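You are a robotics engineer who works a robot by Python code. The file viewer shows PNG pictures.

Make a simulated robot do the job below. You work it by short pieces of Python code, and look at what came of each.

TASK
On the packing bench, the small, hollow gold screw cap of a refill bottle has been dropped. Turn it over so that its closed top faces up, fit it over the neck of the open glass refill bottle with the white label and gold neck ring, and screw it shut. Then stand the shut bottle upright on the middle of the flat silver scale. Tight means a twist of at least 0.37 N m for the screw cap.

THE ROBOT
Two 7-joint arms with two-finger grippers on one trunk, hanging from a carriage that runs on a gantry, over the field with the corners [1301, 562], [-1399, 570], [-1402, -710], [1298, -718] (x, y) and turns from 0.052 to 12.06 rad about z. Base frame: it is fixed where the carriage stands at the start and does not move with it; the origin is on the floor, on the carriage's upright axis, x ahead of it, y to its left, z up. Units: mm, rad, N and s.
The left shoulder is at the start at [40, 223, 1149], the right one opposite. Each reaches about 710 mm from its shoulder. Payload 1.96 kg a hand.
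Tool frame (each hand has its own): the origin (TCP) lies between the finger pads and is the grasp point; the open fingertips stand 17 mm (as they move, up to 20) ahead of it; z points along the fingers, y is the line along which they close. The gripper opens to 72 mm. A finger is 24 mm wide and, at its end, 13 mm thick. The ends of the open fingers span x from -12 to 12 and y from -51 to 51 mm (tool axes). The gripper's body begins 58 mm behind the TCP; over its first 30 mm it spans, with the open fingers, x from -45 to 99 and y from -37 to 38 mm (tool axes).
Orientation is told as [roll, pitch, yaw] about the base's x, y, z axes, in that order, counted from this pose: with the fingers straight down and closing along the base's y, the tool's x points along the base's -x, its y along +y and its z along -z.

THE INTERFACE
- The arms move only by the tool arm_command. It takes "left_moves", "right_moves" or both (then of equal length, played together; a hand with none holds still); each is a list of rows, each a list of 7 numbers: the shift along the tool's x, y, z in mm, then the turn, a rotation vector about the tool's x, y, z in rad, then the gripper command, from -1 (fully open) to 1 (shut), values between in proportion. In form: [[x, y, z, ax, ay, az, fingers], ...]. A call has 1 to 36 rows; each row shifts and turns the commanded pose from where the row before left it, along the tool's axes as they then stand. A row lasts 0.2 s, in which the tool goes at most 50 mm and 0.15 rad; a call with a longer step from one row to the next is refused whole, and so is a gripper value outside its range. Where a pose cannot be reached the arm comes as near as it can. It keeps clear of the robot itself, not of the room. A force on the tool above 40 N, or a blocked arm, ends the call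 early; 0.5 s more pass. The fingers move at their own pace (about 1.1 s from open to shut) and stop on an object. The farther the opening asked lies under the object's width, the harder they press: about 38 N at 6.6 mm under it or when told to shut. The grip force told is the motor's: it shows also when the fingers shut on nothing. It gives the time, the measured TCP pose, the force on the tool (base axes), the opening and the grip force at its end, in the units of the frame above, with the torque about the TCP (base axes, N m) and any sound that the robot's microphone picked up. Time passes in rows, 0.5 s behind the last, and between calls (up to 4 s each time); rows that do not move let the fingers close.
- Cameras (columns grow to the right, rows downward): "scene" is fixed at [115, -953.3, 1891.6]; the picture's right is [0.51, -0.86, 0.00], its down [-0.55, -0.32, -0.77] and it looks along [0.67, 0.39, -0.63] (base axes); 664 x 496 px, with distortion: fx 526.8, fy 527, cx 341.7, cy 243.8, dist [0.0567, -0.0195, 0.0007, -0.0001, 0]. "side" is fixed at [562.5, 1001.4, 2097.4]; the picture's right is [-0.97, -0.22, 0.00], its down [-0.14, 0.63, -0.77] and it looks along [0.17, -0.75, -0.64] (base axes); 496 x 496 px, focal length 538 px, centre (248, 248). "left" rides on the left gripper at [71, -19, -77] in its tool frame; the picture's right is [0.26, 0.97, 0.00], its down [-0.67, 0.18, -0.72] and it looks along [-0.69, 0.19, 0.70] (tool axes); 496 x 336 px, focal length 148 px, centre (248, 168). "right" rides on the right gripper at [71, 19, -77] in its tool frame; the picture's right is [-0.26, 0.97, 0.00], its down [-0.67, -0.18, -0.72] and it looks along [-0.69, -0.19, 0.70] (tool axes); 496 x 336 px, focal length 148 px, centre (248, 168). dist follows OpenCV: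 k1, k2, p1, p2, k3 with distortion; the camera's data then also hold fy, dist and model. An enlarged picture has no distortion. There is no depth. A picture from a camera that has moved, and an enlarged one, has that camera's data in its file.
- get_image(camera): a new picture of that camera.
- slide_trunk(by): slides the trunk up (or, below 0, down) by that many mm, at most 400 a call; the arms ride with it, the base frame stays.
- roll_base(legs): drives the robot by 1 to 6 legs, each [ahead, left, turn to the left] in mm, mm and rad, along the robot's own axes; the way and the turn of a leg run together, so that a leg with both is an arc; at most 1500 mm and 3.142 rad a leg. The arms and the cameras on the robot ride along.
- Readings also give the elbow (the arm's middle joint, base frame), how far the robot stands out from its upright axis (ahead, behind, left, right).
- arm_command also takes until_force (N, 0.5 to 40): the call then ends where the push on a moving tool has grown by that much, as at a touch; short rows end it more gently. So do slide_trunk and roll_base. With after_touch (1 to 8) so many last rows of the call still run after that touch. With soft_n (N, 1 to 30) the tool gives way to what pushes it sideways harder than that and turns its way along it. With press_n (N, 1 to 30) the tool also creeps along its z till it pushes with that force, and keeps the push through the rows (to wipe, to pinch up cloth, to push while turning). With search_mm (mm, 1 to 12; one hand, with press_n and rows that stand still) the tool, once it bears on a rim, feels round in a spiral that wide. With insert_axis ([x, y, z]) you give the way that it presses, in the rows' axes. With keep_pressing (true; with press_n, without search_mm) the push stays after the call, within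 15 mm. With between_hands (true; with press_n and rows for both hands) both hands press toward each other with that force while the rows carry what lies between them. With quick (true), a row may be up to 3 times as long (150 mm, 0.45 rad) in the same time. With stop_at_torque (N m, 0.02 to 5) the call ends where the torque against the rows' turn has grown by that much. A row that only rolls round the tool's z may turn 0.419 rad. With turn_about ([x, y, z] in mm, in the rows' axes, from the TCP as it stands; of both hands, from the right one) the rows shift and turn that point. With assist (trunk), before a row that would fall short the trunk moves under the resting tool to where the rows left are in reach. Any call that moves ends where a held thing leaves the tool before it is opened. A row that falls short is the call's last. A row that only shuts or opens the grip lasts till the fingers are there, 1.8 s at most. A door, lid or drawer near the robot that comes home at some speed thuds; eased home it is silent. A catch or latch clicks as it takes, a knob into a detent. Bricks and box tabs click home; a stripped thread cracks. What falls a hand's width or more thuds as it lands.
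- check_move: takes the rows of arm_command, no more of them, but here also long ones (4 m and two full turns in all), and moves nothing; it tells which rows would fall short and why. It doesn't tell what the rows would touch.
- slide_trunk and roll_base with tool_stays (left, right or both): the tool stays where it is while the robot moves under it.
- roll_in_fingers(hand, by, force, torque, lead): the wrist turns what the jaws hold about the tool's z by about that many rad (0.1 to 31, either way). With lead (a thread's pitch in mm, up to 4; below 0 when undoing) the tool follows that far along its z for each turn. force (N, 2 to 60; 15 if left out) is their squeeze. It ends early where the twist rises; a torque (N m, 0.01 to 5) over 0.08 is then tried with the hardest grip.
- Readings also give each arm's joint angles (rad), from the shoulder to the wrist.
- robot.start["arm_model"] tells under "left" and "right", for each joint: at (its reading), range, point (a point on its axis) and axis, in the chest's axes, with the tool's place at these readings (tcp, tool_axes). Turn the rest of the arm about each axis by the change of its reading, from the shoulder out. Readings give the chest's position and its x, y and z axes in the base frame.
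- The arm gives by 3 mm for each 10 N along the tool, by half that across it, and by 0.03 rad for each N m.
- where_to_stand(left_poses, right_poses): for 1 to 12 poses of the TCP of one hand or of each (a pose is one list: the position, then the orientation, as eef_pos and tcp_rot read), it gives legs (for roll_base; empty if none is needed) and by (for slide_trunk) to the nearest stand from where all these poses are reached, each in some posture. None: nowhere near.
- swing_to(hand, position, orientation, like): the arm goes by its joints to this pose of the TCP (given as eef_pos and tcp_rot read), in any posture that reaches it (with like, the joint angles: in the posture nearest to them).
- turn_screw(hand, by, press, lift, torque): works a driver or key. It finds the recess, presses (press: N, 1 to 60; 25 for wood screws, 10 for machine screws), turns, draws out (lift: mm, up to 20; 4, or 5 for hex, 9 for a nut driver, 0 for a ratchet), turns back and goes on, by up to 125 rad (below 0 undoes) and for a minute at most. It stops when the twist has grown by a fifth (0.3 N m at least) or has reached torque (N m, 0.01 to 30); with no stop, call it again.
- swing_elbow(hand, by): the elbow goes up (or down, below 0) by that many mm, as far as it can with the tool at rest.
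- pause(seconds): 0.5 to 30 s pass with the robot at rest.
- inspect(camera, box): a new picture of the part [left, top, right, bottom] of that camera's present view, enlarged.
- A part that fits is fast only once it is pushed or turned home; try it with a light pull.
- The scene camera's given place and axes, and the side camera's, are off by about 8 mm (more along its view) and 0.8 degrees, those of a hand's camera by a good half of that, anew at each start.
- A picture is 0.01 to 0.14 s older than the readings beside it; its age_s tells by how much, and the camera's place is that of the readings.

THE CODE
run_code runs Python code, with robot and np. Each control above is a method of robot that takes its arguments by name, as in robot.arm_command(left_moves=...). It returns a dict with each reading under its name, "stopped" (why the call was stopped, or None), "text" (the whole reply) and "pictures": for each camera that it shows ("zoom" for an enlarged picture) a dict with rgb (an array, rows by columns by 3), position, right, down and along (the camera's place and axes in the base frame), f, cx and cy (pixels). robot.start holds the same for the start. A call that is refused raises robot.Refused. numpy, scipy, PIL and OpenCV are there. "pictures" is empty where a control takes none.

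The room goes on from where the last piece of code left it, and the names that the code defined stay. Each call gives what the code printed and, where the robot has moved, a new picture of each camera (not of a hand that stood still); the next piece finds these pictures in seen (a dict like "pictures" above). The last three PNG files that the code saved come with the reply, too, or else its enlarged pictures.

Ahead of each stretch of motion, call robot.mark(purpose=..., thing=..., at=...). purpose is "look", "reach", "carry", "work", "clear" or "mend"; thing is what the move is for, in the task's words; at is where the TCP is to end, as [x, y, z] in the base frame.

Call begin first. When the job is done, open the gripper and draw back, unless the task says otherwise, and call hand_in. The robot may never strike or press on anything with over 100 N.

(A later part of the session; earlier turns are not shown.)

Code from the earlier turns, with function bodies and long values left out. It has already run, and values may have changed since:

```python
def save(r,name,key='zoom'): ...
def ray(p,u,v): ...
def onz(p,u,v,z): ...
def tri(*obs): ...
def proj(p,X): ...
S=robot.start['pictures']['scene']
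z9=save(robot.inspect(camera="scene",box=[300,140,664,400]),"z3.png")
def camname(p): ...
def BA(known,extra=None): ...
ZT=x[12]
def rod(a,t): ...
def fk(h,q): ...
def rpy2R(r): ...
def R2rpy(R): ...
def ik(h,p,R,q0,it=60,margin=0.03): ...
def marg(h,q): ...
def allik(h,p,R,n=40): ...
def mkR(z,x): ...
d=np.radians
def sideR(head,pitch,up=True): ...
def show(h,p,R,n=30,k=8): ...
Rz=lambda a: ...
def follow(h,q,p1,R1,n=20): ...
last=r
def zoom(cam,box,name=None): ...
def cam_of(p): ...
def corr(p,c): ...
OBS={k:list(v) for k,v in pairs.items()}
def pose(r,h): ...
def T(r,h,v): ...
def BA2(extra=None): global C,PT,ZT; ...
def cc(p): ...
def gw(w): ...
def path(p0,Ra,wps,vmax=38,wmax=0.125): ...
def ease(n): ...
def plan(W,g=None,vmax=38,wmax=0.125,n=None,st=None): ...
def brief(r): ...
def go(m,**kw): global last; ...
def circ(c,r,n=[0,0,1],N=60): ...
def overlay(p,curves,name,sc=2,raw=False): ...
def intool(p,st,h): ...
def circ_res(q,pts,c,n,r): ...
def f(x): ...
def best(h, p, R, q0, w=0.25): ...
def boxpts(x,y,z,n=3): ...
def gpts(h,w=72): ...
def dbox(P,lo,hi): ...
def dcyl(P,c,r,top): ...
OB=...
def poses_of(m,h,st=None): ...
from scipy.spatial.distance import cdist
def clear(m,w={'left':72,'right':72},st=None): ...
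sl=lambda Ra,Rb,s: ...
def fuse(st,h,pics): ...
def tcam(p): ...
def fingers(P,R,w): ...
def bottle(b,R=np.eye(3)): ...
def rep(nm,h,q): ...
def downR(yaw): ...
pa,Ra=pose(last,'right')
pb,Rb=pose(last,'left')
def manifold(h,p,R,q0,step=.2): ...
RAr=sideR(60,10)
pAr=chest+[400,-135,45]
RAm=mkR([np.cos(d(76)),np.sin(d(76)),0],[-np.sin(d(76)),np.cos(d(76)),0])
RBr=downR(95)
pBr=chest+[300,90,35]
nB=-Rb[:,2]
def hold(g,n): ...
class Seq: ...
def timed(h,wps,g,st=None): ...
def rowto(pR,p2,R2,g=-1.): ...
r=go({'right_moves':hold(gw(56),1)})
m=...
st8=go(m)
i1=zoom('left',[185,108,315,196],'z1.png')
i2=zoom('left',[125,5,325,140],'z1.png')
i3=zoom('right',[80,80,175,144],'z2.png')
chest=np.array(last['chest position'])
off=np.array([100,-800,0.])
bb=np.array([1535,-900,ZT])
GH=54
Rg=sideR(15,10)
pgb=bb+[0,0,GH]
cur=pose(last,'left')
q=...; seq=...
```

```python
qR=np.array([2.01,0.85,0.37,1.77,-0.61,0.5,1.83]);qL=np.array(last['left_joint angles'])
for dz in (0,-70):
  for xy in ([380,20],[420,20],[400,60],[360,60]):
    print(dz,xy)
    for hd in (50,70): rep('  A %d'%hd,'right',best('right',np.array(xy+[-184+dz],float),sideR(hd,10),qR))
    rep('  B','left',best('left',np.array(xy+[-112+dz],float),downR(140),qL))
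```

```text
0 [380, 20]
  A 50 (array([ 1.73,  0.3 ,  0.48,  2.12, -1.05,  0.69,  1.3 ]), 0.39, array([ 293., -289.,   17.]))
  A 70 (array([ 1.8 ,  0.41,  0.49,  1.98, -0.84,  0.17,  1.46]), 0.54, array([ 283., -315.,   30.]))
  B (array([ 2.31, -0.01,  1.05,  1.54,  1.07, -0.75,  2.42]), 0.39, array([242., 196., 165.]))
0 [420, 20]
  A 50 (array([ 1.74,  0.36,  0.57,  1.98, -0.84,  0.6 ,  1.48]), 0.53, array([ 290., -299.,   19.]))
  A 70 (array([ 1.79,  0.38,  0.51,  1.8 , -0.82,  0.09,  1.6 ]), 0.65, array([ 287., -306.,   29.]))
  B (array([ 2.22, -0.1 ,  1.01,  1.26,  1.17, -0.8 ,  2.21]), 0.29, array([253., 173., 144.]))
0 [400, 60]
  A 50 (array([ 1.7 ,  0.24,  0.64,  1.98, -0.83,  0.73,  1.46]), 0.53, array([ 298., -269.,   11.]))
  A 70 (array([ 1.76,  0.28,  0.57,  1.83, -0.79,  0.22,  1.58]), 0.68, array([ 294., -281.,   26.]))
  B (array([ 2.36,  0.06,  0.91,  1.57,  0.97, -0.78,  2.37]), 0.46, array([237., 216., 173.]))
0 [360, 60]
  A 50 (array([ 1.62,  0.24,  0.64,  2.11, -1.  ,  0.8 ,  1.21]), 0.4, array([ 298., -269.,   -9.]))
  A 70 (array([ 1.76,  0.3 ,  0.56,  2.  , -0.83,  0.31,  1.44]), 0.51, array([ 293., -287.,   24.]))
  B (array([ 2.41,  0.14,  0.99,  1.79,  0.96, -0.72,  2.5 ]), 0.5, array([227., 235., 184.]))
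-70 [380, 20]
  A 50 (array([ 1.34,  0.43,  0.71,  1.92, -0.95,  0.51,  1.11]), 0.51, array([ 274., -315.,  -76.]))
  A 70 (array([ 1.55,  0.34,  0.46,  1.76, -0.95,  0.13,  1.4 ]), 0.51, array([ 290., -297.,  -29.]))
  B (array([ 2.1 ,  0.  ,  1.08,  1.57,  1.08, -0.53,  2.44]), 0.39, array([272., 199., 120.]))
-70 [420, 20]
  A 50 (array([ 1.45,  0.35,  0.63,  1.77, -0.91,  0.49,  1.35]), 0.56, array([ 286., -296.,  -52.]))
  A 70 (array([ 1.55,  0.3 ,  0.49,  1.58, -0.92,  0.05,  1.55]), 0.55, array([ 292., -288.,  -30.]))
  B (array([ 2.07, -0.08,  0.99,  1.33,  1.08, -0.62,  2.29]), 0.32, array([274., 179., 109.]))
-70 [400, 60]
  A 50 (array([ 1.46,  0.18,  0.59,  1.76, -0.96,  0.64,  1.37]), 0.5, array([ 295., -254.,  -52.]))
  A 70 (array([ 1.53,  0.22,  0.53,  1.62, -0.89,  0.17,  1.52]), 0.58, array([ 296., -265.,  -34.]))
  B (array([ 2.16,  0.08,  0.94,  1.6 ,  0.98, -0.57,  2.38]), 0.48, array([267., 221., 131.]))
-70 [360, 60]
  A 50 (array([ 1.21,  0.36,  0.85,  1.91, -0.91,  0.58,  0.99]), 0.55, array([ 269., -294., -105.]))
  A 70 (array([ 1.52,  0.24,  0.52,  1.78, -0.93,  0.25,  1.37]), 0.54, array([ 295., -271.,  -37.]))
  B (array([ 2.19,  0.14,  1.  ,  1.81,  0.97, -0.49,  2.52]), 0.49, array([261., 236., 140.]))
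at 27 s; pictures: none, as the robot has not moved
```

```python
robot.mark(purpose="reach",thing="glass refill bottle",at=[float(v) for v in pgb])
last=st9=robot.roll_base(legs=[[97,-795,0]]);brief(last);print(last['robot x, y, heading'])
```

```text
t 31.3 stopped: None
left [1195.6, -581.8, 1181.3] [-0.004, 0.005, 1.66] F [0.8, -0.1, -0.3] M [0.01, -0.02, 0.03] w 34.3 37.7 
   q [2.793, 0.248, 1.098, 1.77, 1.251, -1.122, 1.506] elb [1034.3, -411.1, 1386.9]
right [1292.3, -808.1, 1193.2] [0.032, 1.397, -2.059] F [0.0, -0.4, 0.1] M [-0.02, 0.01, 0.02] w 71.5 0.0 
   q [2.904, 0.983, 0.236, 2.194, -0.312, -0.253, 1.965] elb [992.5, -1108.6, 1286.9]
chest [894.0, -672.1, 1148.2]
[892.3, -673.4, -0.003]
at 31 s; pictures: scene, right, left, side
```

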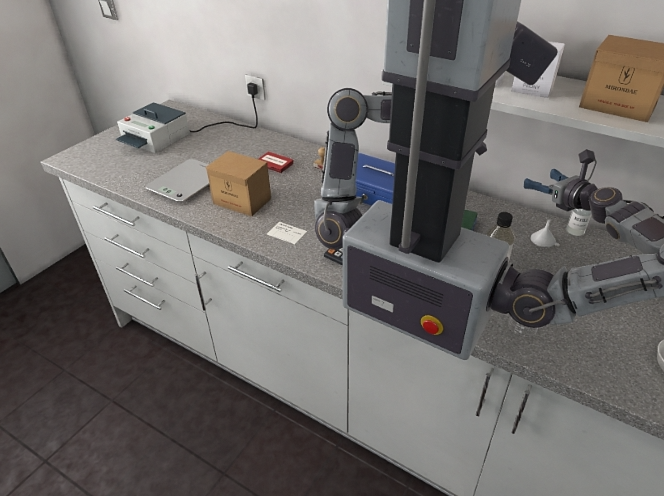

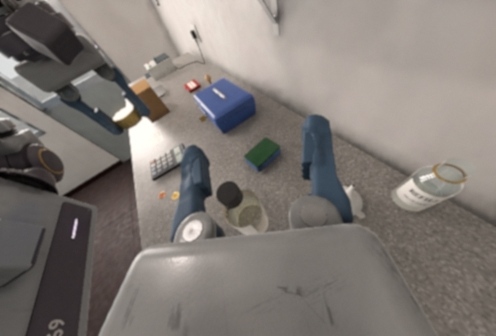

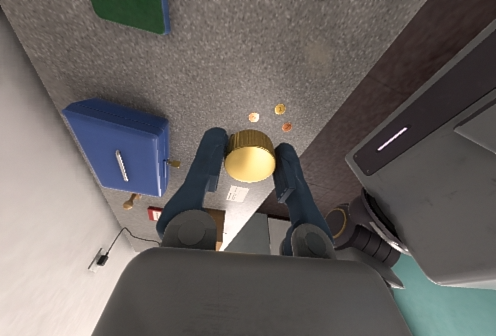

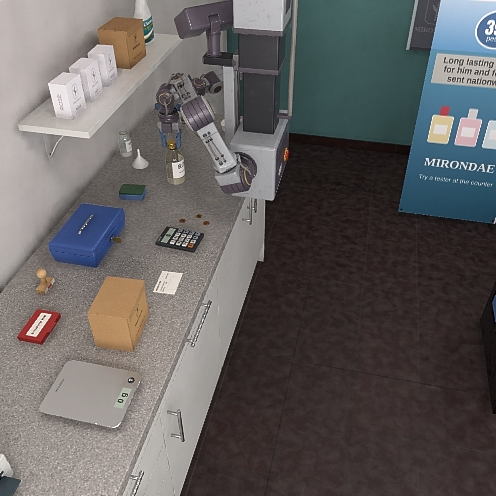

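```python
j1=zoom('right',[335,135,485,237]);j2=zoom('right',[140,130,290,232],'z2.png');j3=zoom('left',[225,85,315,146],'z3.png')
fuse(st9,'right',[j1,j2]);fuse(st9,'left',[j3])
overlay(j1,bottle(bb)+[[np.array([1582,y,ZT]) for y in range(-1000,-600,10)]],'z1.png')
for k in('coin1','coin2','coin3','rose top'): print(k,proj(cc(j2),PT[k]),proj(cc(j3),PT[k]))
```

```text
coin1 [150.818 156.955] [158.875 184.894]
coin2 [117.729 215.26 ] [302.981 136.639]
coin3 [ 73.99  212.264] [340.618 237.289]
rose top [283.608 200.068] [  123.063 -3314.072]
at 31 s; pictures: z2.png, z3.png, z1.png
```

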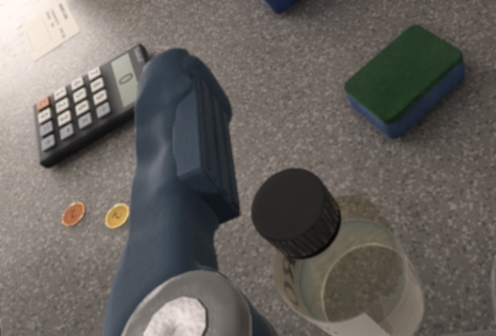

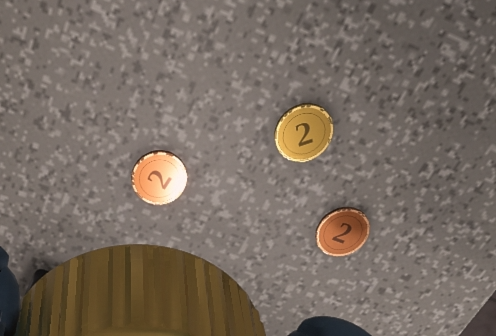

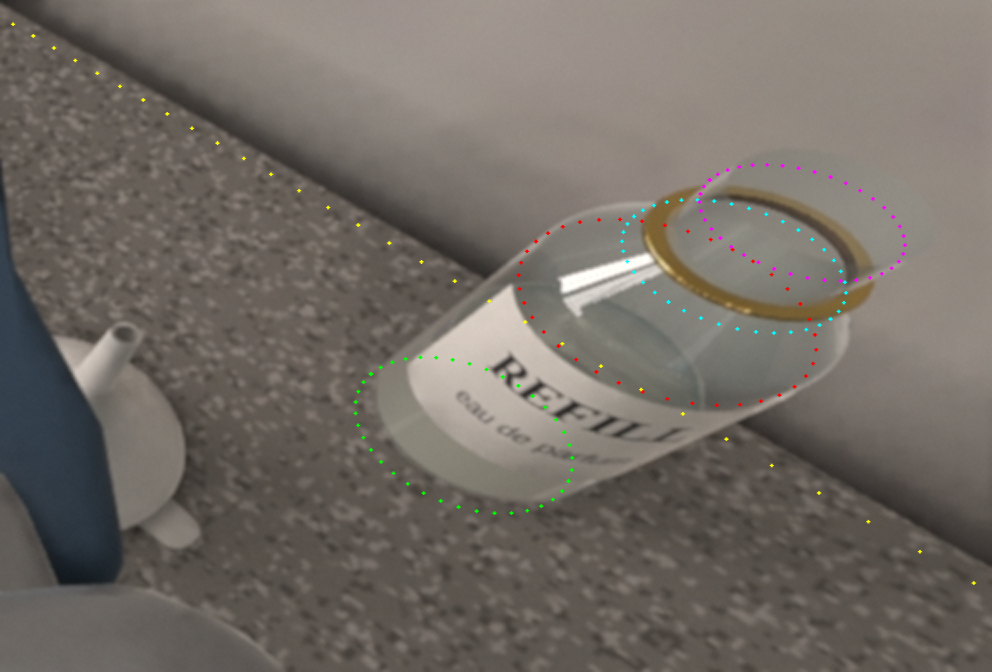

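```python
OBS['ring']+=[(j1,378,126.5,2)];OBS['funnel']+=[(j1,62,166,1.5)]
OBS['coin1']+=[(j3,160,178.5,2)];OBS['coin2']+=[(j3,304.5,133,2),(j2,117.5,216)];OBS['coin3']+=[(j3,343,232,2),(j2,73.5,214)]
OBS['T']+=[(i2,365.5,188)]
sd=BA2()
for k in('ring','funnel','T','rose top'):print(k,PT[k],sd[k])
print('wall',onz(cc(j1),496,283,ZT),onz(cc(j1),0,2,ZT))
bb=np.array([PT['ring'][0],PT['ring'][1],ZT]);pgb=bb+[0,0,GH]
Rg=sideR(17,10);pa,Ra=pose(last,'right');preb=pgb-75*Rg[:,2]+[0,0,4]
m=plan({'right':[(np.array([1335,-890,1135.]),sl(Ra,Rg,.55)),(np.array([1405,-932,1030.]),sl(Ra,Rg,.95)),(preb,Rg)]},vmax=30)
print(len(m['right_moves']),preb);clear(m,{'left':34,'right':72});print(robot.check_move(**m)['text'])
```

```text
scene [ 2.8  6.3 -4.2] [ -0.4 -10.1  -5. ] sd [3.3 3.4 1.9] [2.2 2.  1.6]
side [ 3.   5.7 -3.5] [9.7 1.5 2.2] sd [3.7 3.3 2.6] [2.  2.1 2.2]
left [-1.1 -2.2  7.3] [0.8 3.7 4.8] sd [1.6 1.6 1.6] [4.2 3.5 3.2]
right [-1.7  3.7  4.5] [-0.2 -4.3  7. ] sd [1.  1.1 0.8] [2.9 2.6 2.7]
ZT 910.6626641663449 0.8528381410620623 max 2.7466355185153954 rms 0.5987476708600884
ring [1536.907 -901.425 1015.983] [1.955 0.97  1.897]
funnel [1445.632 -831.932  986.998] [1.498 0.851 1.702]
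T [1050.542  227.204  929.211] [0.932 0.981 1.749]
rose top [1257.196 -747.341 1089.032] [2.279 1.809 2.229]
wall [1586.605 -990.366  910.663] [1585.624 -690.207  910.663]
13 [1466.274 -923.019  981.686]
right table [240, 230, 215, 199, 181, 159, 136, 111, 89, 69, 51, 39, 33]
right shelf [52, 51, 53, 60, 72, 88, 110, 131, 151, 168, 186, 199, 204]
right funnel [209, 198, 186, 177, 165, 145, 120, 95, 71, 52, 40, 34, 33]
hands [106, 128, 157, 184, 210, 237, 263, 287, 299, 306, 313, 317, 319]
every row is in reach
at 31 s; pictures: scene, side
```

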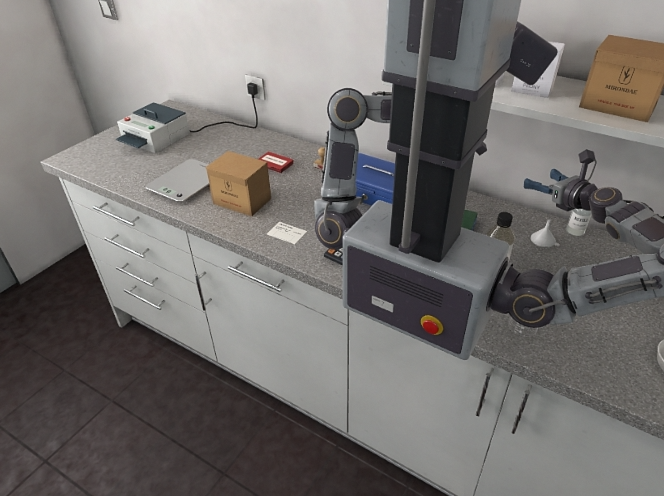

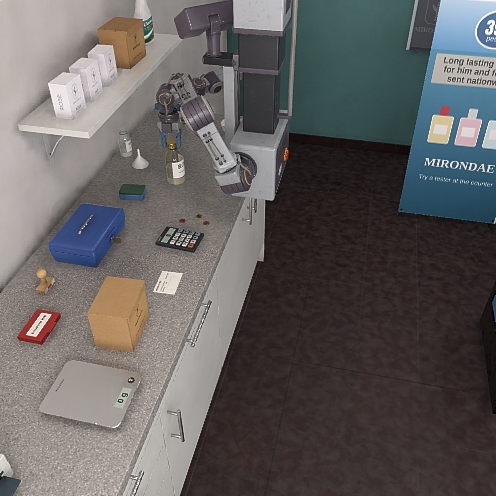

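```python
robot.mark(purpose="reach",thing="glass refill bottle",at=[float(v) for v in pgb])
st10=go(m)
k1=zoom('right',[130,30,370,193]);k2=zoom('scene',[520,170,664,278],'z2.png');k3=zoom('side',[105,100,195,190],'z3.png')
print(fuse(st10,'right',[k1])[0])
overlay(k1,bottle(bb),'z1.png')
```

```text
t 34.4 stopped: None
left [1195.7, -582.2, 1181.3] [-0.004, 0.005, 1.66] F [-0.9, -0.3, -0.2] M [-0.06, 0.03, 0.0] w 34.3 37.8 
   q [2.787, 0.25, 1.101, 1.775, 1.25, -1.117, 1.511] elb [1037.4, -410.1, 1390.6]
right [1468.1, -923.2, 982.9] [0.013, 1.393, -2.829] F [0.2, -0.4, 0.2] M [0.0, -0.01, -0.04] w 71.5 0.1 
   q [1.826, 0.826, 0.571, 1.613, -0.555, 0.417, 1.806] elb [1119.4, -1079.0, 1174.6]
chest [892.9, -673.3, 1149.8]
 | right joints allow a turn about the tool's z of: [1.396, -6.283]
[1468.488 -922.57   982.948]
at 34 s; pictures: scene, right, side, z2.png, z3.png, z1.png
```

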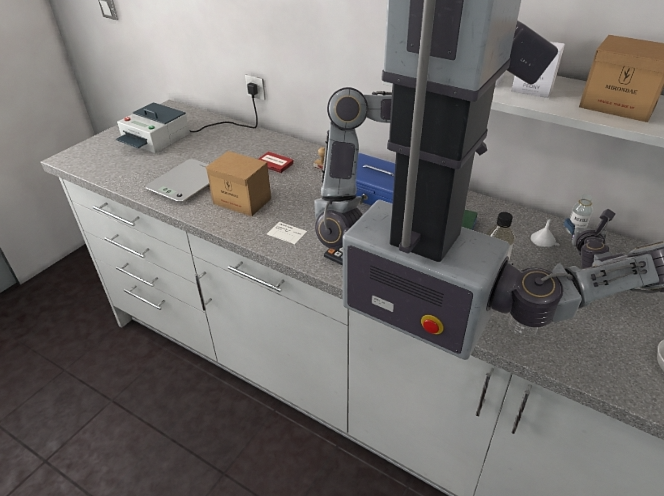

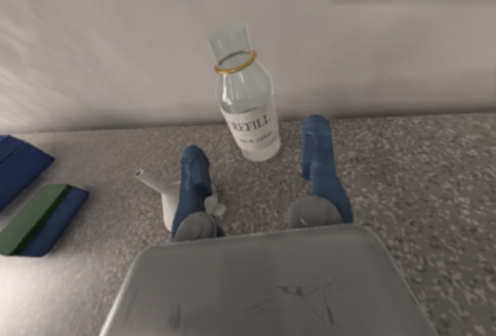

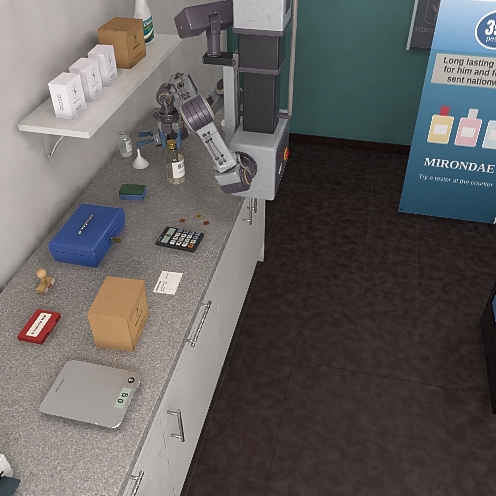

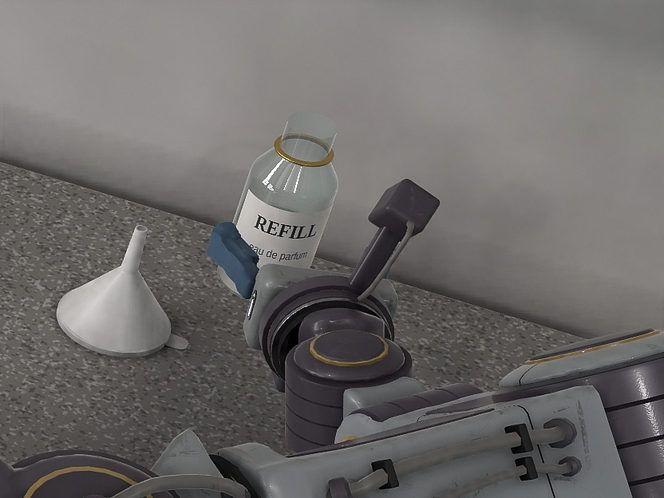

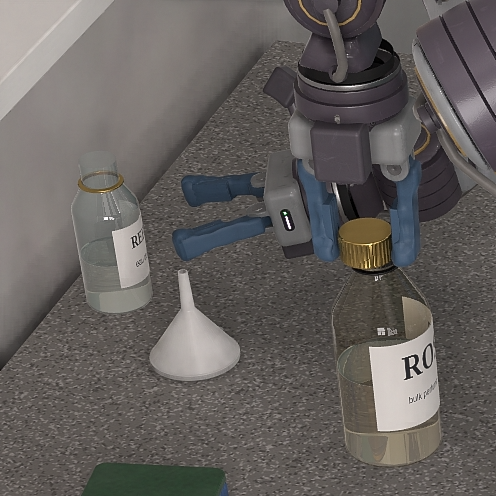

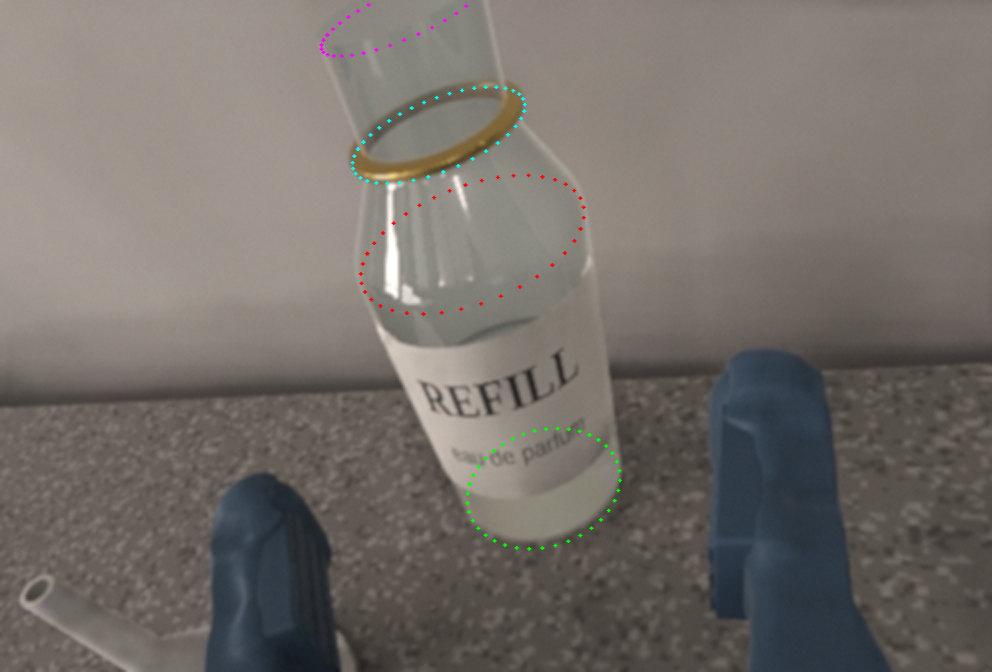

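```python
def fused_state(st,**hp):
    s=dict(st)
    for h,p in hp.items():
        s[h+'_eef_pos']=p['tool'][0];s[h+'_tcp_rot']=R2rpy(p['tool'][1])
    return s
sf=fused_state(st10,right=k1)
m=plan({'right':[(pgb,Rg)]},vmax=15,st=sf);clear(m,{'left':34,'right':72},sf)
st11=go(m)
l1=zoom('right',[110,20,390,210]);k2=zoom('scene',[535,175,645,258],'z2.png');k3=zoom('side',[103,110,173,180],'z3.png')
P,R=fuse(st11,'right',[l1]);print(P,R.T@(pgb-P))
overlay(l1,bottle(bb),'z1.png')
```

```text
right table [33, 31, 27, 23, 20, 17, 16]
right wall [73, 63, 50, 37, 24, 14, 9]
right funnel [34, 33, 33, 34, 35, 34, 33]
hands [319, 320, 322, 325, 329, 331, 333]
t 36.1 stopped: None
left [1195.6, -582.2, 1181.3] [-0.004, 0.005, 1.66] F [-0.2, 0.4, 0.4] M [-0.02, 0.0, -0.01] w 34.3 38.1 
   q [2.787, 0.25, 1.101, 1.775, 1.25, -1.117, 1.511] elb [1037.4, -410.1, 1390.6]
right [1536.0, -900.3, 962.4] [0.002, 1.401, -2.847] F [-0.7, 0.2, 1.1] M [0.01, 0.0, -0.01] w 71.5 0.1 
   q [1.625, 0.579, 0.691, 1.169, -0.482, 0.326, 2.0] elb [1160.1, -1024.1, 1143.3]
chest [892.9, -673.3, 1149.8]
 | right joints allow a turn about the tool's z of: [2.094, -6.283]
[1536.558 -900.746  962.037] [ 2.611  0.75  -0.305]
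at 36 s; pictures: scene, right, side, z2.png, z3.png, z1.png
```

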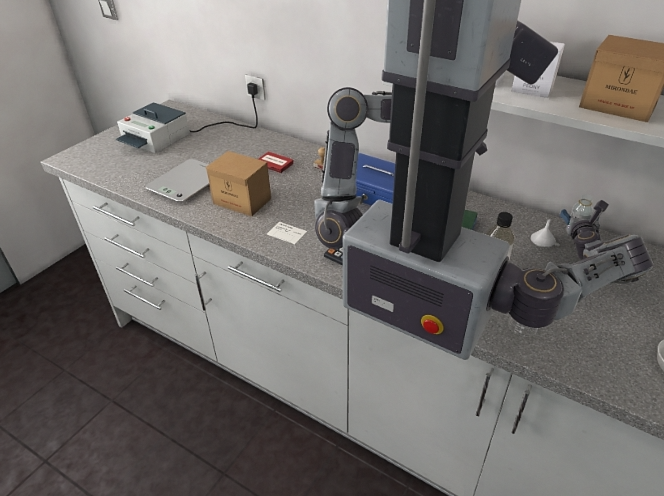

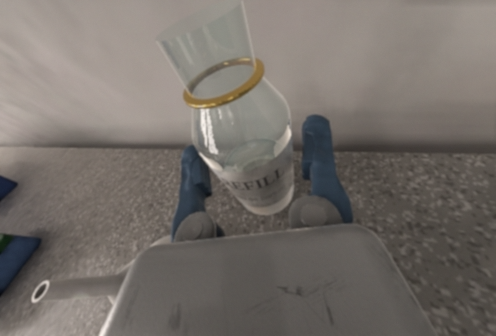

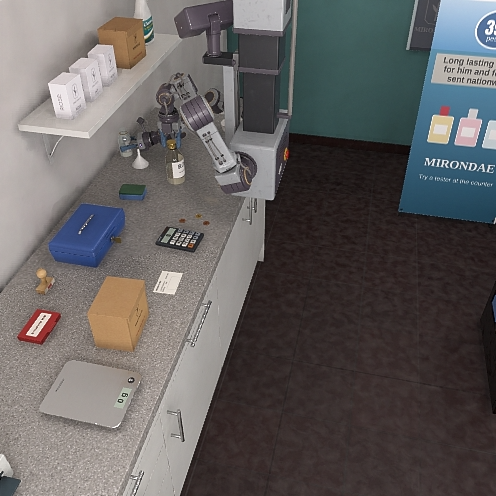

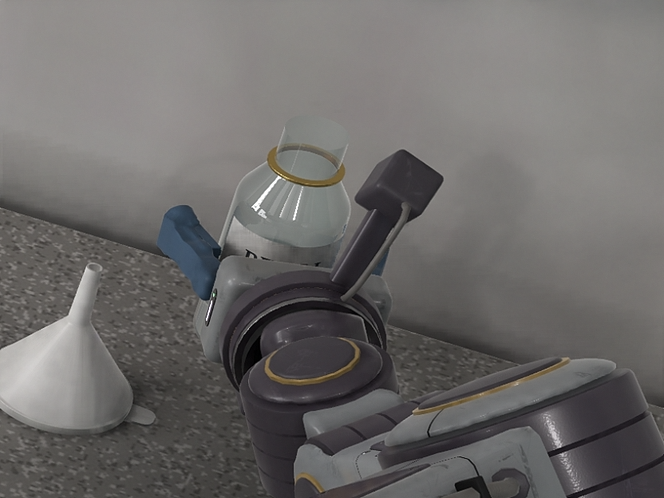

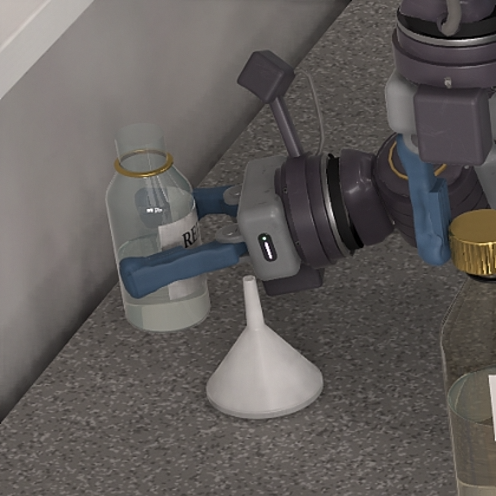

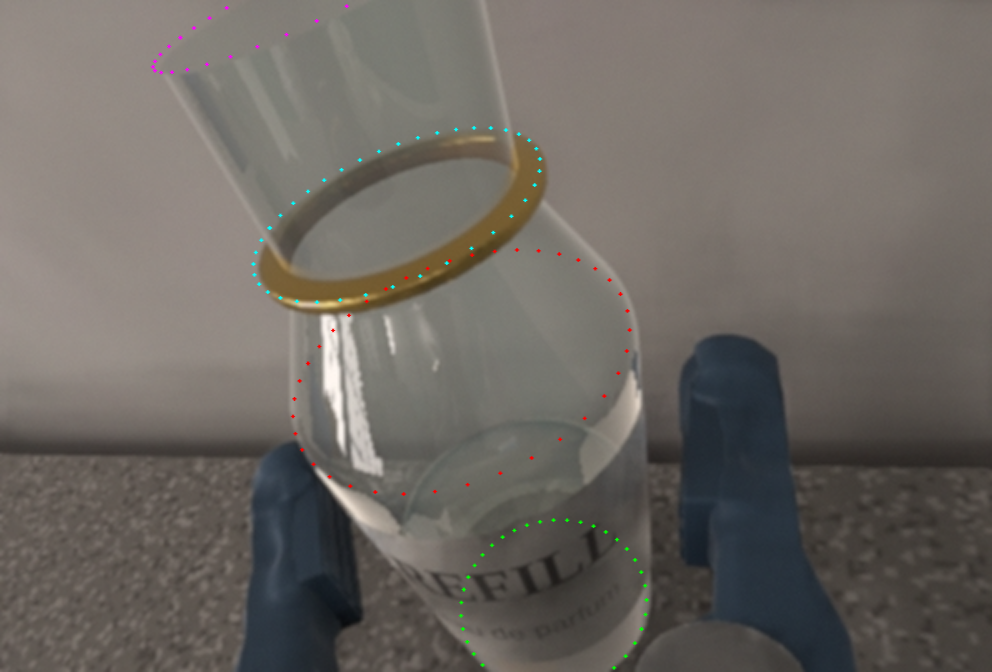

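```python
l2=zoom('right',[130,0,310,122]);fuse(st11,'right',[l1,l2])
st12=go({'right_moves':hold(1,2)})
l3=zoom('right',[130,0,310,122]);P,R=fuse(st12,'right',[l3]);print(P,R2rpy(R))
overlay(l2,bottle(bb),'z1.png');overlay(l3,bottle(bb),'z2.png')
```

```text
t 37.5 stopped: None
left [1195.7, -582.2, 1181.3] [-0.004, 0.005, 1.66] F [0.3, 0.2, 0.9] M [0.01, -0.01, -0.01] w 34.3 37.4 
   q [2.787, 0.251, 1.101, 1.775, 1.25, -1.117, 1.511] elb [1037.4, -410.1, 1390.6]
right [1536.4, -900.7, 962.4] [-0.002, 1.401, -2.85] F [0.0, 0.8, 0.7] M [0.02, 0.0, -0.01] w 51.9 36.2 
   q [1.623, 0.579, 0.693, 1.166, -0.482, 0.325, 2.002] elb [1160.1, -1024.1, 1143.3]
chest [892.9, -673.3, 1149.8]
 | left_mean force: [-0.14, -0.06, -0.04]
 | right_mean force: [0.07, -0.17, -0.34]
 | right joints allow a turn about the tool's z of: [2.094, -6.283]
[1536.95  -901.12   961.994] [-0.004  1.402 -2.853]
at 38 s; pictures: scene, right, side, z1.png, z2.png
```

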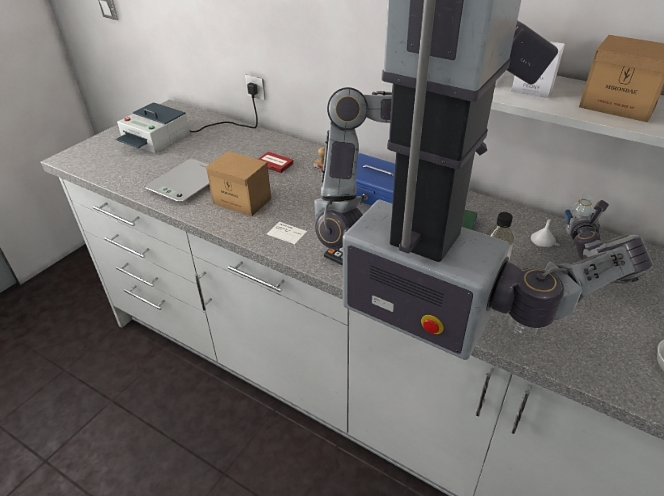

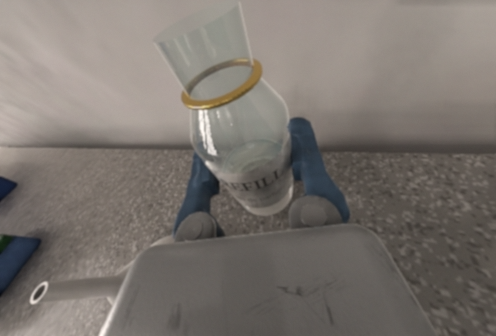

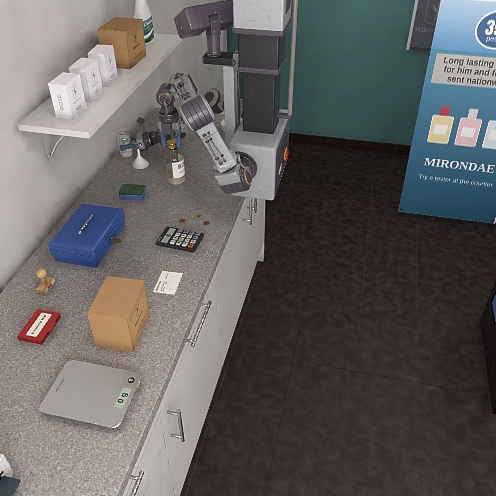

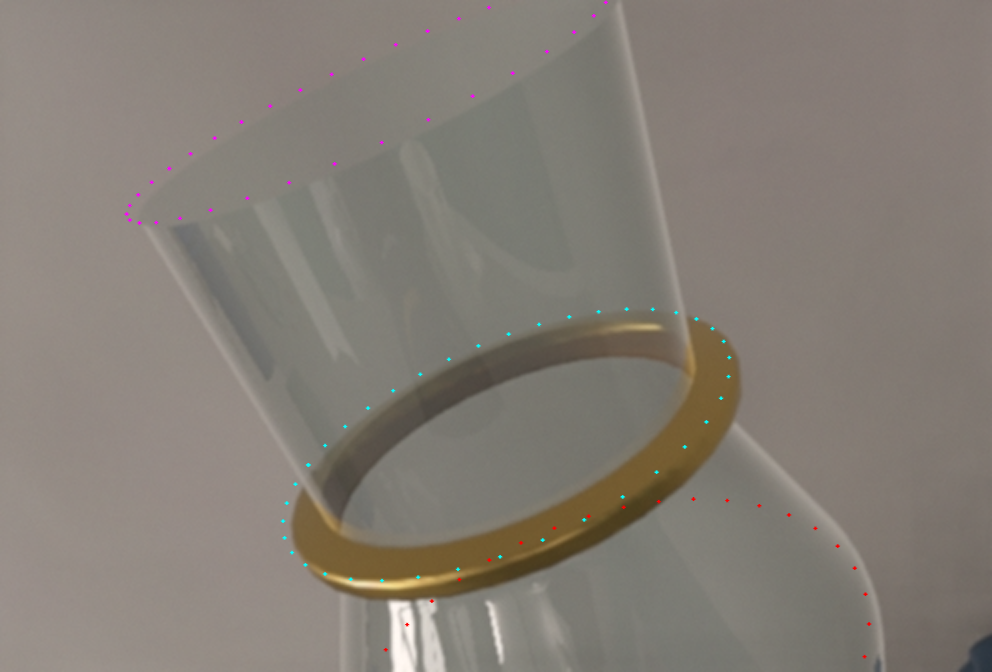

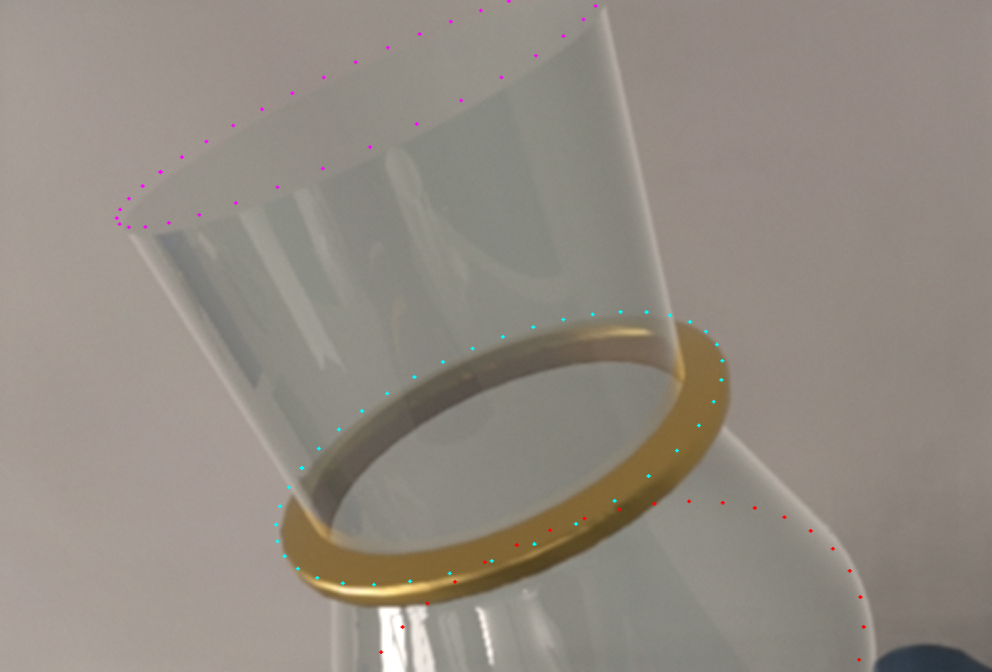

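```python
Pg,Rgr=l3['tool']
baseA=Rgr.T@(bb-Pg);baseA[1]=0;upA=Rgr.T@[0,0,1.];print(baseA,upA)
print('cash',[onz(cc(z9),u,v,ZT).round() for u,v in[(66,107),(184,146),(218,110)]],'key',onz(cc(z9),111,127,ZT+45).round())
print('calc',[onz(cc(z9),u,v,ZT+8).round() for u,v in[(44,223),(97,245),(148,196),(98,176)]])
def AR(hd): return Rz(d(hd)-np.arctan2(Rgr[1,2],Rgr[0,2]))@Rgr
sf=fused_state(st12,right=l3)
m={'right_moves':timed('right',[(3,Pg+[-6,-2,20],Rgr),(8,np.array([1450,-918,1070.]),AR(24)),(13,np.array([1355,-880,1160.]),AR(42)),(18,np.array([1295,-805,1183.]),AR(56))],1.,sf)}
clear(m,{'left':34,'right':52},sf)
def bclear(m,st=None):
    B=[np.vstack([np.array(c) for c in bottle(p+R@baseA)]) for p,R in poses_of(m,'right',st)]
    for k,f in OB.items():
        v=[round(f(P)) for P in B]
        if min(v)<70: print('bottle',k,v)
bclear(m,sf);print(robot.check_move(**m)['text'])
```

```text
[-50.622   0.      8.506] [ 0.986 -0.001 -0.168]
cash [array([1344., -182.,  911.]), array([1347., -415.,  911.]), array([1476., -419.,  911.])] key [1276. -313.  956.]
calc [array([1048., -326.,  919.]), array([1047., -421.,  919.]), array([1188., -431.,  919.]), array([1192., -338.,  919.])]
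right 18 max step 30.3 0.071
right table [16, 24, 33, 45, 62, 82, 102, 121, 141, 162, 183, 200, 211, 218, 224, 229, 233, 234]
right wall [13, 15, 18, 26, 40, 58, 77, 95, 113, 132, 150, 168, 183, 198, 213, 227, 237, 241]
right shelf [221, 214, 204, 192, 175, 156, 135, 116, 97, 75, 57, 43, 35, 34, 39, 47, 53, 56]
right funnel [33, 36, 41, 50, 52, 58, 66, 78, 96, 119, 144, 166, 176, 183, 189, 197, 205, 208]
hands [332, 328, 322, 314, 306, 297, 289, 285, 280, 265, 246, 222, 200, 178, 152, 128, 111, 104]
bottle table [3, 11, 20, 32, 49, 69, 89, 108, 128, 149, 170, 187, 198, 205, 211, 216, 220, 221]
bottle wall [21, 23, 26, 34, 48, 67, 88, 107, 126, 146, 166, 185, 202, 217, 234, 248, 258, 262]
bottle shelf [269, 262, 252, 240, 223, 204, 183, 164, 145, 123, 103, 86, 74, 67, 64, 65, 68, 70]
bottle rose [258, 257, 254, 249, 238, 225, 211, 197, 182, 163, 143, 123, 107, 89, 68, 52, 45, 45]
bottle funnel [51, 50, 49, 49, 53, 60, 60, 66, 76, 92, 111, 129, 142, 153, 164, 176, 185, 189]
every row is in reach
at 38 s; pictures: scene, side
```

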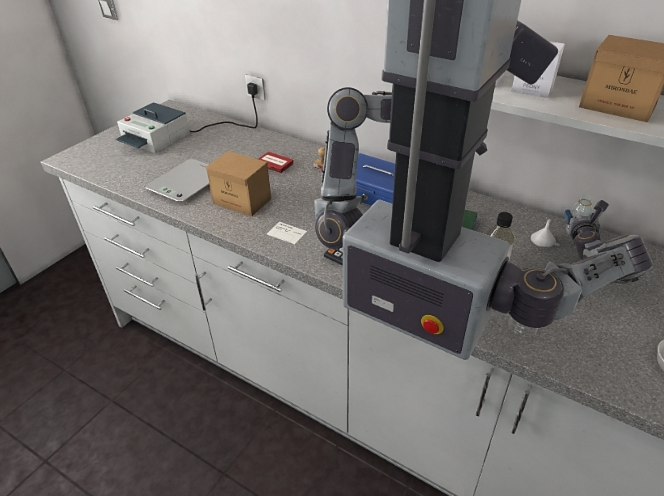

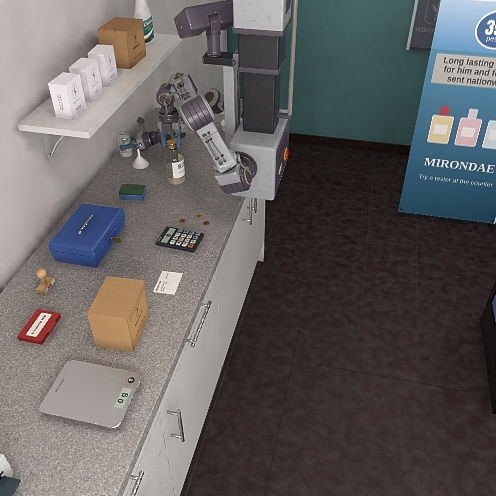

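```python
SP=np.array([1205,-140,ZT])
robot.mark(purpose="carry",thing="glass refill bottle, to a free place for screwing",at=[1205,-140,962])
m={'right_moves':timed('right',[(3,Pg+[-6,-2,20],Rgr),(8,np.array([1450,-918,1065.]),AR(24)),(13,np.array([1347,-885,1150.]),AR(42)),(18,np.array([1295,-805,1183.]),AR(56))],1.,sf)}
st13=go(m)
l4=zoom('right',[130,0,310,122]);P,R=fuse(st13,'right',[l4]);print(P,R@upA)
def bottleA(P,R): return bottle(P+R@baseA,mkR(R@upA,[1,0,0]))
overlay(l4,bottleA(P,R),'z1.png')
```

```text
right 18 max step 30.5 0.071
t 41.7 stopped: None
left [1195.6, -582.2, 1181.3] [-0.004, 0.005, 1.66] F [0.4, 0.0, 0.6] M [0.02, -0.02, 0.02] w 34.3 37.4 
   q [2.793, 0.248, 1.098, 1.768, 1.253, -1.124, 1.504] elb [1036.0, -409.8, 1386.0]
right [1294.6, -805.4, 1184.8] [-0.002, 1.401, -2.163] F [-0.7, 0.2, -1.1] M [0.01, 0.01, -0.01] w 51.9 35.2 
   q [2.642, 1.236, 0.679, 2.255, 0.059, -0.145, 1.878] elb [1000.1, -1137.3, 1227.4]
chest [893.6, -673.5, 1147.4]
 | right joints allow a turn about the tool's z of: [1.047, -4.887]
[1295.249 -805.385 1184.647] [-0.001  0.     1.   ]
at 42 s; pictures: scene, right, side, z1.png
```

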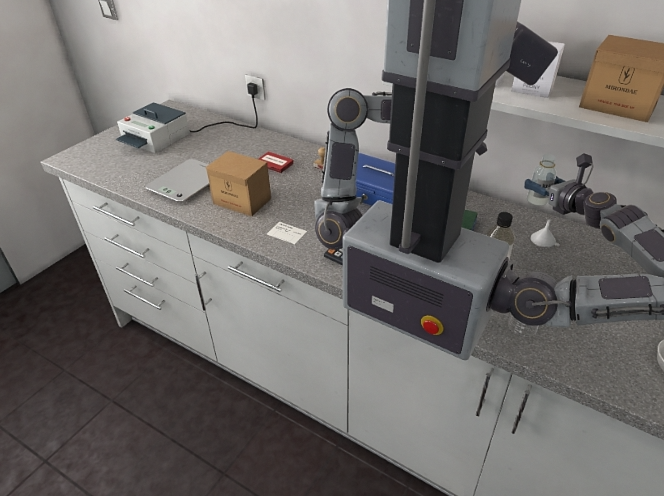

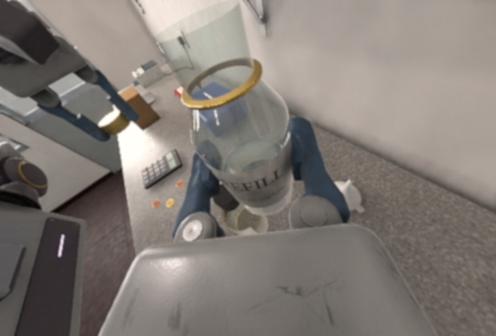

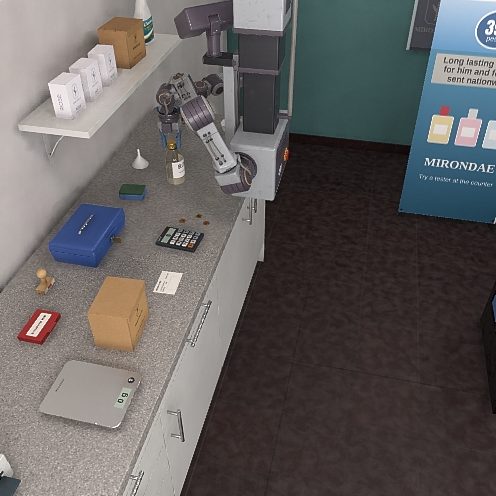

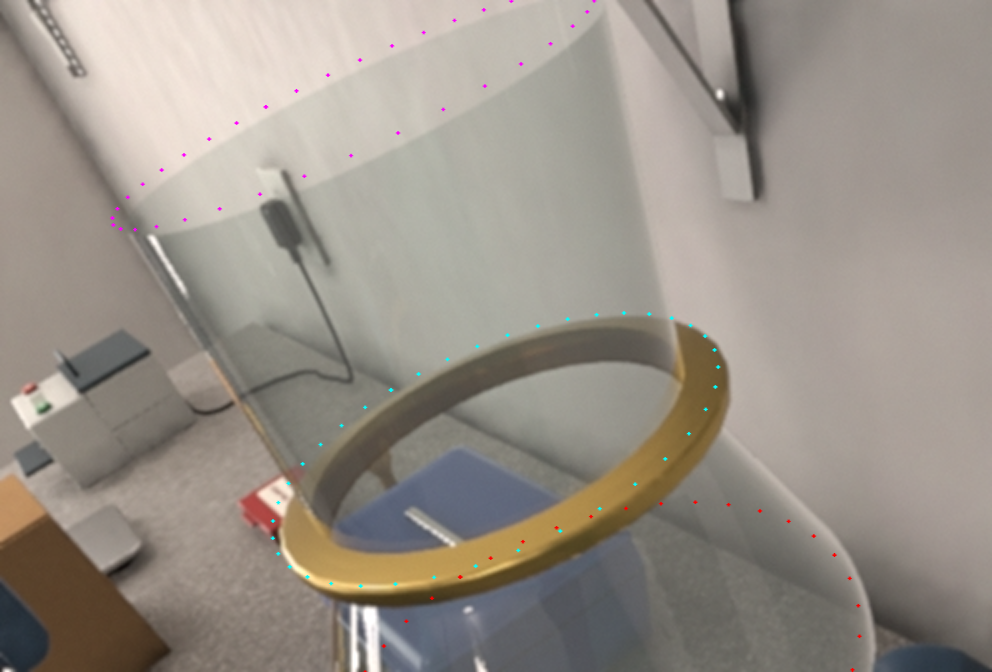

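```python
last=st14=robot.roll_base(legs=[[-70,467,0]]);brief(last);print(last['robot x, y, heading'])
pa,Ra=pose(last,'right');pb,Rb=pose(last,'left')
RAs=AR(55);pAs=SP-RAs@baseA;RBs=downR(150)
mouth=SP+[0,0,122];pBs=mouth+[0,0,19.5]
print(pAs,pBs)
m={'right_moves':timed('right',[(6,np.array([1216,-275,1075.]),RAs),(11,pAs+[2,-25,42],RAs),(14,pAs+[0,0,7],RAs)],1.),
   'left_moves':timed('left',[(6,pb+[14,0,0],sl(Rb,RBs,.45)),(10,pBs+[-22,10,100],sl(Rb,RBs,.85)),(14,pBs+[0,0,37],RBs)],1.)}
OB['calc']=lambda P:dbox(P,[1045,-433,900],[1194,-324,935]);OB['cash']=lambda P:dbox(P,[1335,-420,900],[1510,-175,1015])
clear(m,{'left':34,'right':52});bclear(m)
print('cap-bottle',[round(cdist(np.vstack([np.array(c) for c in bottleA(*a)]),gpts('left',34)@b[1].T+b[0]).min()) for a,b in zip(poses_of(m,'right'),poses_of(m,'left'))])
print(robot.check_move(right_moves=m['right_moves']+hold(1,7),left_moves=m['left_moves']+[[0,0,50,0,0,0,1]]+[[0,0,0,0,0,1,1]]*6)['text'])
```

```text
t 44.6 stopped: None
left [1127.9, -120.9, 1182.0] [-0.001, 0.004, 1.654] F [0.3, -0.3, 0.2] M [-0.05, -0.01, 0.0] w 34.3 38.3 
   q [2.793, 0.246, 1.098, 1.768, 1.253, -1.124, 1.504] elb [966.2, 52.4, 1384.0]
right [1225.9, -344.4, 1185.2] [-0.003, 1.402, -2.169] F [0.7, 0.2, -1.4] M [-0.01, -0.02, 0.0] w 51.9 35.7 
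   q [2.641, 1.234, 0.681, 2.251, 0.056, -0.148, 1.878] elb [927.7, -672.2, 1227.2]
chest [826.0, -209.6, 1146.8]
[825.4, -211.7, -0.003]
[1205.102 -139.914  961.994] [1205.    -140.    1052.163]
right 14 max step 29.8 0.004
left 14 max step 22.4 0.111
right table [230, 215, 193, 169, 145, 126, 110, 96, 81, 68, 55, 40, 26, 20]
right calc [206, 190, 169, 144, 121, 102, 86, 74, 64, 51, 41, 29, 23, 19]
hands [104, 108, 118, 133, 124, 121, 118, 114, 88, 59, 38, 25, 20, 17]
bottle table [217, 202, 180, 156, 132, 113, 97, 83, 68, 55, 42, 27, 13, 7]
cap-bottle [112, 111, 105, 105, 108, 115, 119, 95, 67, 51, 42, 36, 31, 30]
every row is in reach
at 45 s; pictures: scene, right, left, side
```

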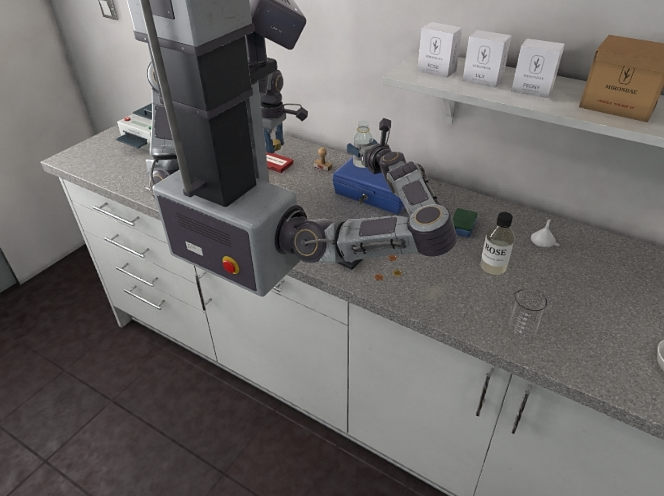

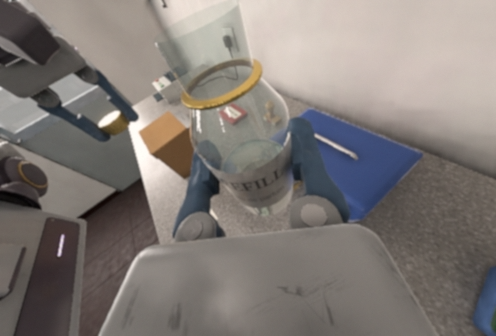

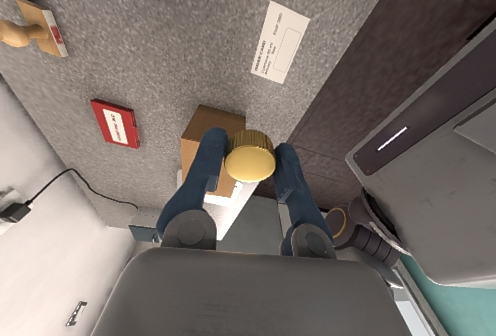

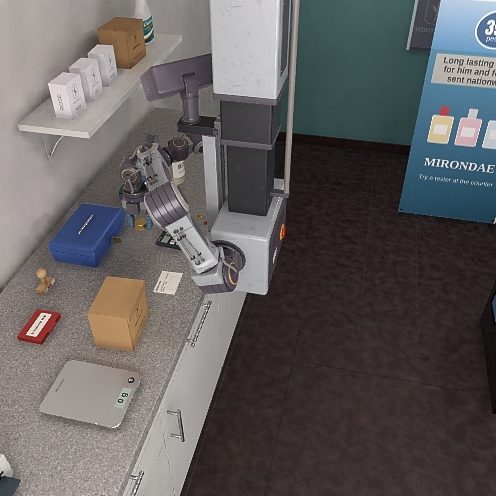

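```python
robot.mark(purpose="carry",thing="glass refill bottle to the bench, gold screw cap over its neck",at=[float(v) for v in pAs])
st15=go(m)
st16=go(plan({'right':[(pose(last,'right')[0]+[0,0,-10],pose(last,'right')[1])]},vmax=1.5),until_force=3.5)
n1=zoom('left',[180,85,320,180],'z1.png');n2=zoom('right',[100,0,340,163],'z2.png')
u,v=proj(cc(S),mouth);n3=zoom('scene',[u-48,v-36,u+48,v+36],'z3.png')
pa,Ra=fuse(st16,'right',[n2]);pb,Rb=fuse(st16,'left',[n1]);print(pa,Ra@upA,pb,Rb[:,2])
```

```text
t 48.0 stopped: None
left [1204.7, -137.4, 1088.4] [0.0, -0.005, 2.617] F [0.3, 0.2, 0.5] M [0.0, 0.0, -0.03] w 34.3 37.6 
   q [2.436, 0.141, 1.047, 1.593, 1.19, -0.848, 2.438] elb [1049.2, 25.2, 1338.9]
right [1206.1, -139.8, 968.1] [0.0, 1.404, -2.183] F [0.3, 0.0, -1.5] M [-0.06, 0.0, 0.02] w 51.9 35.8 
   q [1.585, 0.351, 0.815, 2.023, -0.7, 0.616, 1.333] elb [1117.7, -504.3, 1132.8]
chest [826.0, -209.2, 1146.6]
 | left joints allow a turn about the tool's z of: [5.236, -0.524]
 | right joints allow a turn about the tool's z of: [1.92, -4.887]
t 50.0 stopped: stopped in row 8 (right hand): the force on the tool changed by as much as was asked; the commanded pose now lies on the row's line, as far along as the tool got
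left [1204.6, -137.5, 1088.3] [0.0, -0.005, 2.617] F [-0.8, -0.5, -0.7] M [-0.01, -0.03, 0.02] w 34.3 38.0 
   q [2.436, 0.141, 1.047, 1.595, 1.19, -0.848, 2.438] elb [1049.2, 25.2, 1338.9]
right [1206.0, -139.1, 963.1] [-0.003, 1.403, -2.189] F [-0.9, 0.3, 0.8] M [0.05, 0.01, 0.0] w 51.9 35.2 
   q [1.566, 0.346, 0.808, 2.011, -0.719, 0.611, 1.318] elb [1118.0, -503.8, 1125.8]
chest [826.0, -209.2, 1146.5]
 | right joints allow a turn about the tool's z of: [2.443, -4.712]
 | stopped in row 8 (right hand): the force on the tool changed by as much as was asked; the commanded pose now lies on the row's line, as far along as the tool got
[1206.007 -139.441  963.038] [-0.002 -0.001  1.   ] [1205.445 -138.553 1088.889] [-0.004  0.001 -1.   ]
at 50 s; pictures: scene, right, left, side, z1.png, z2.png, z3.png
```

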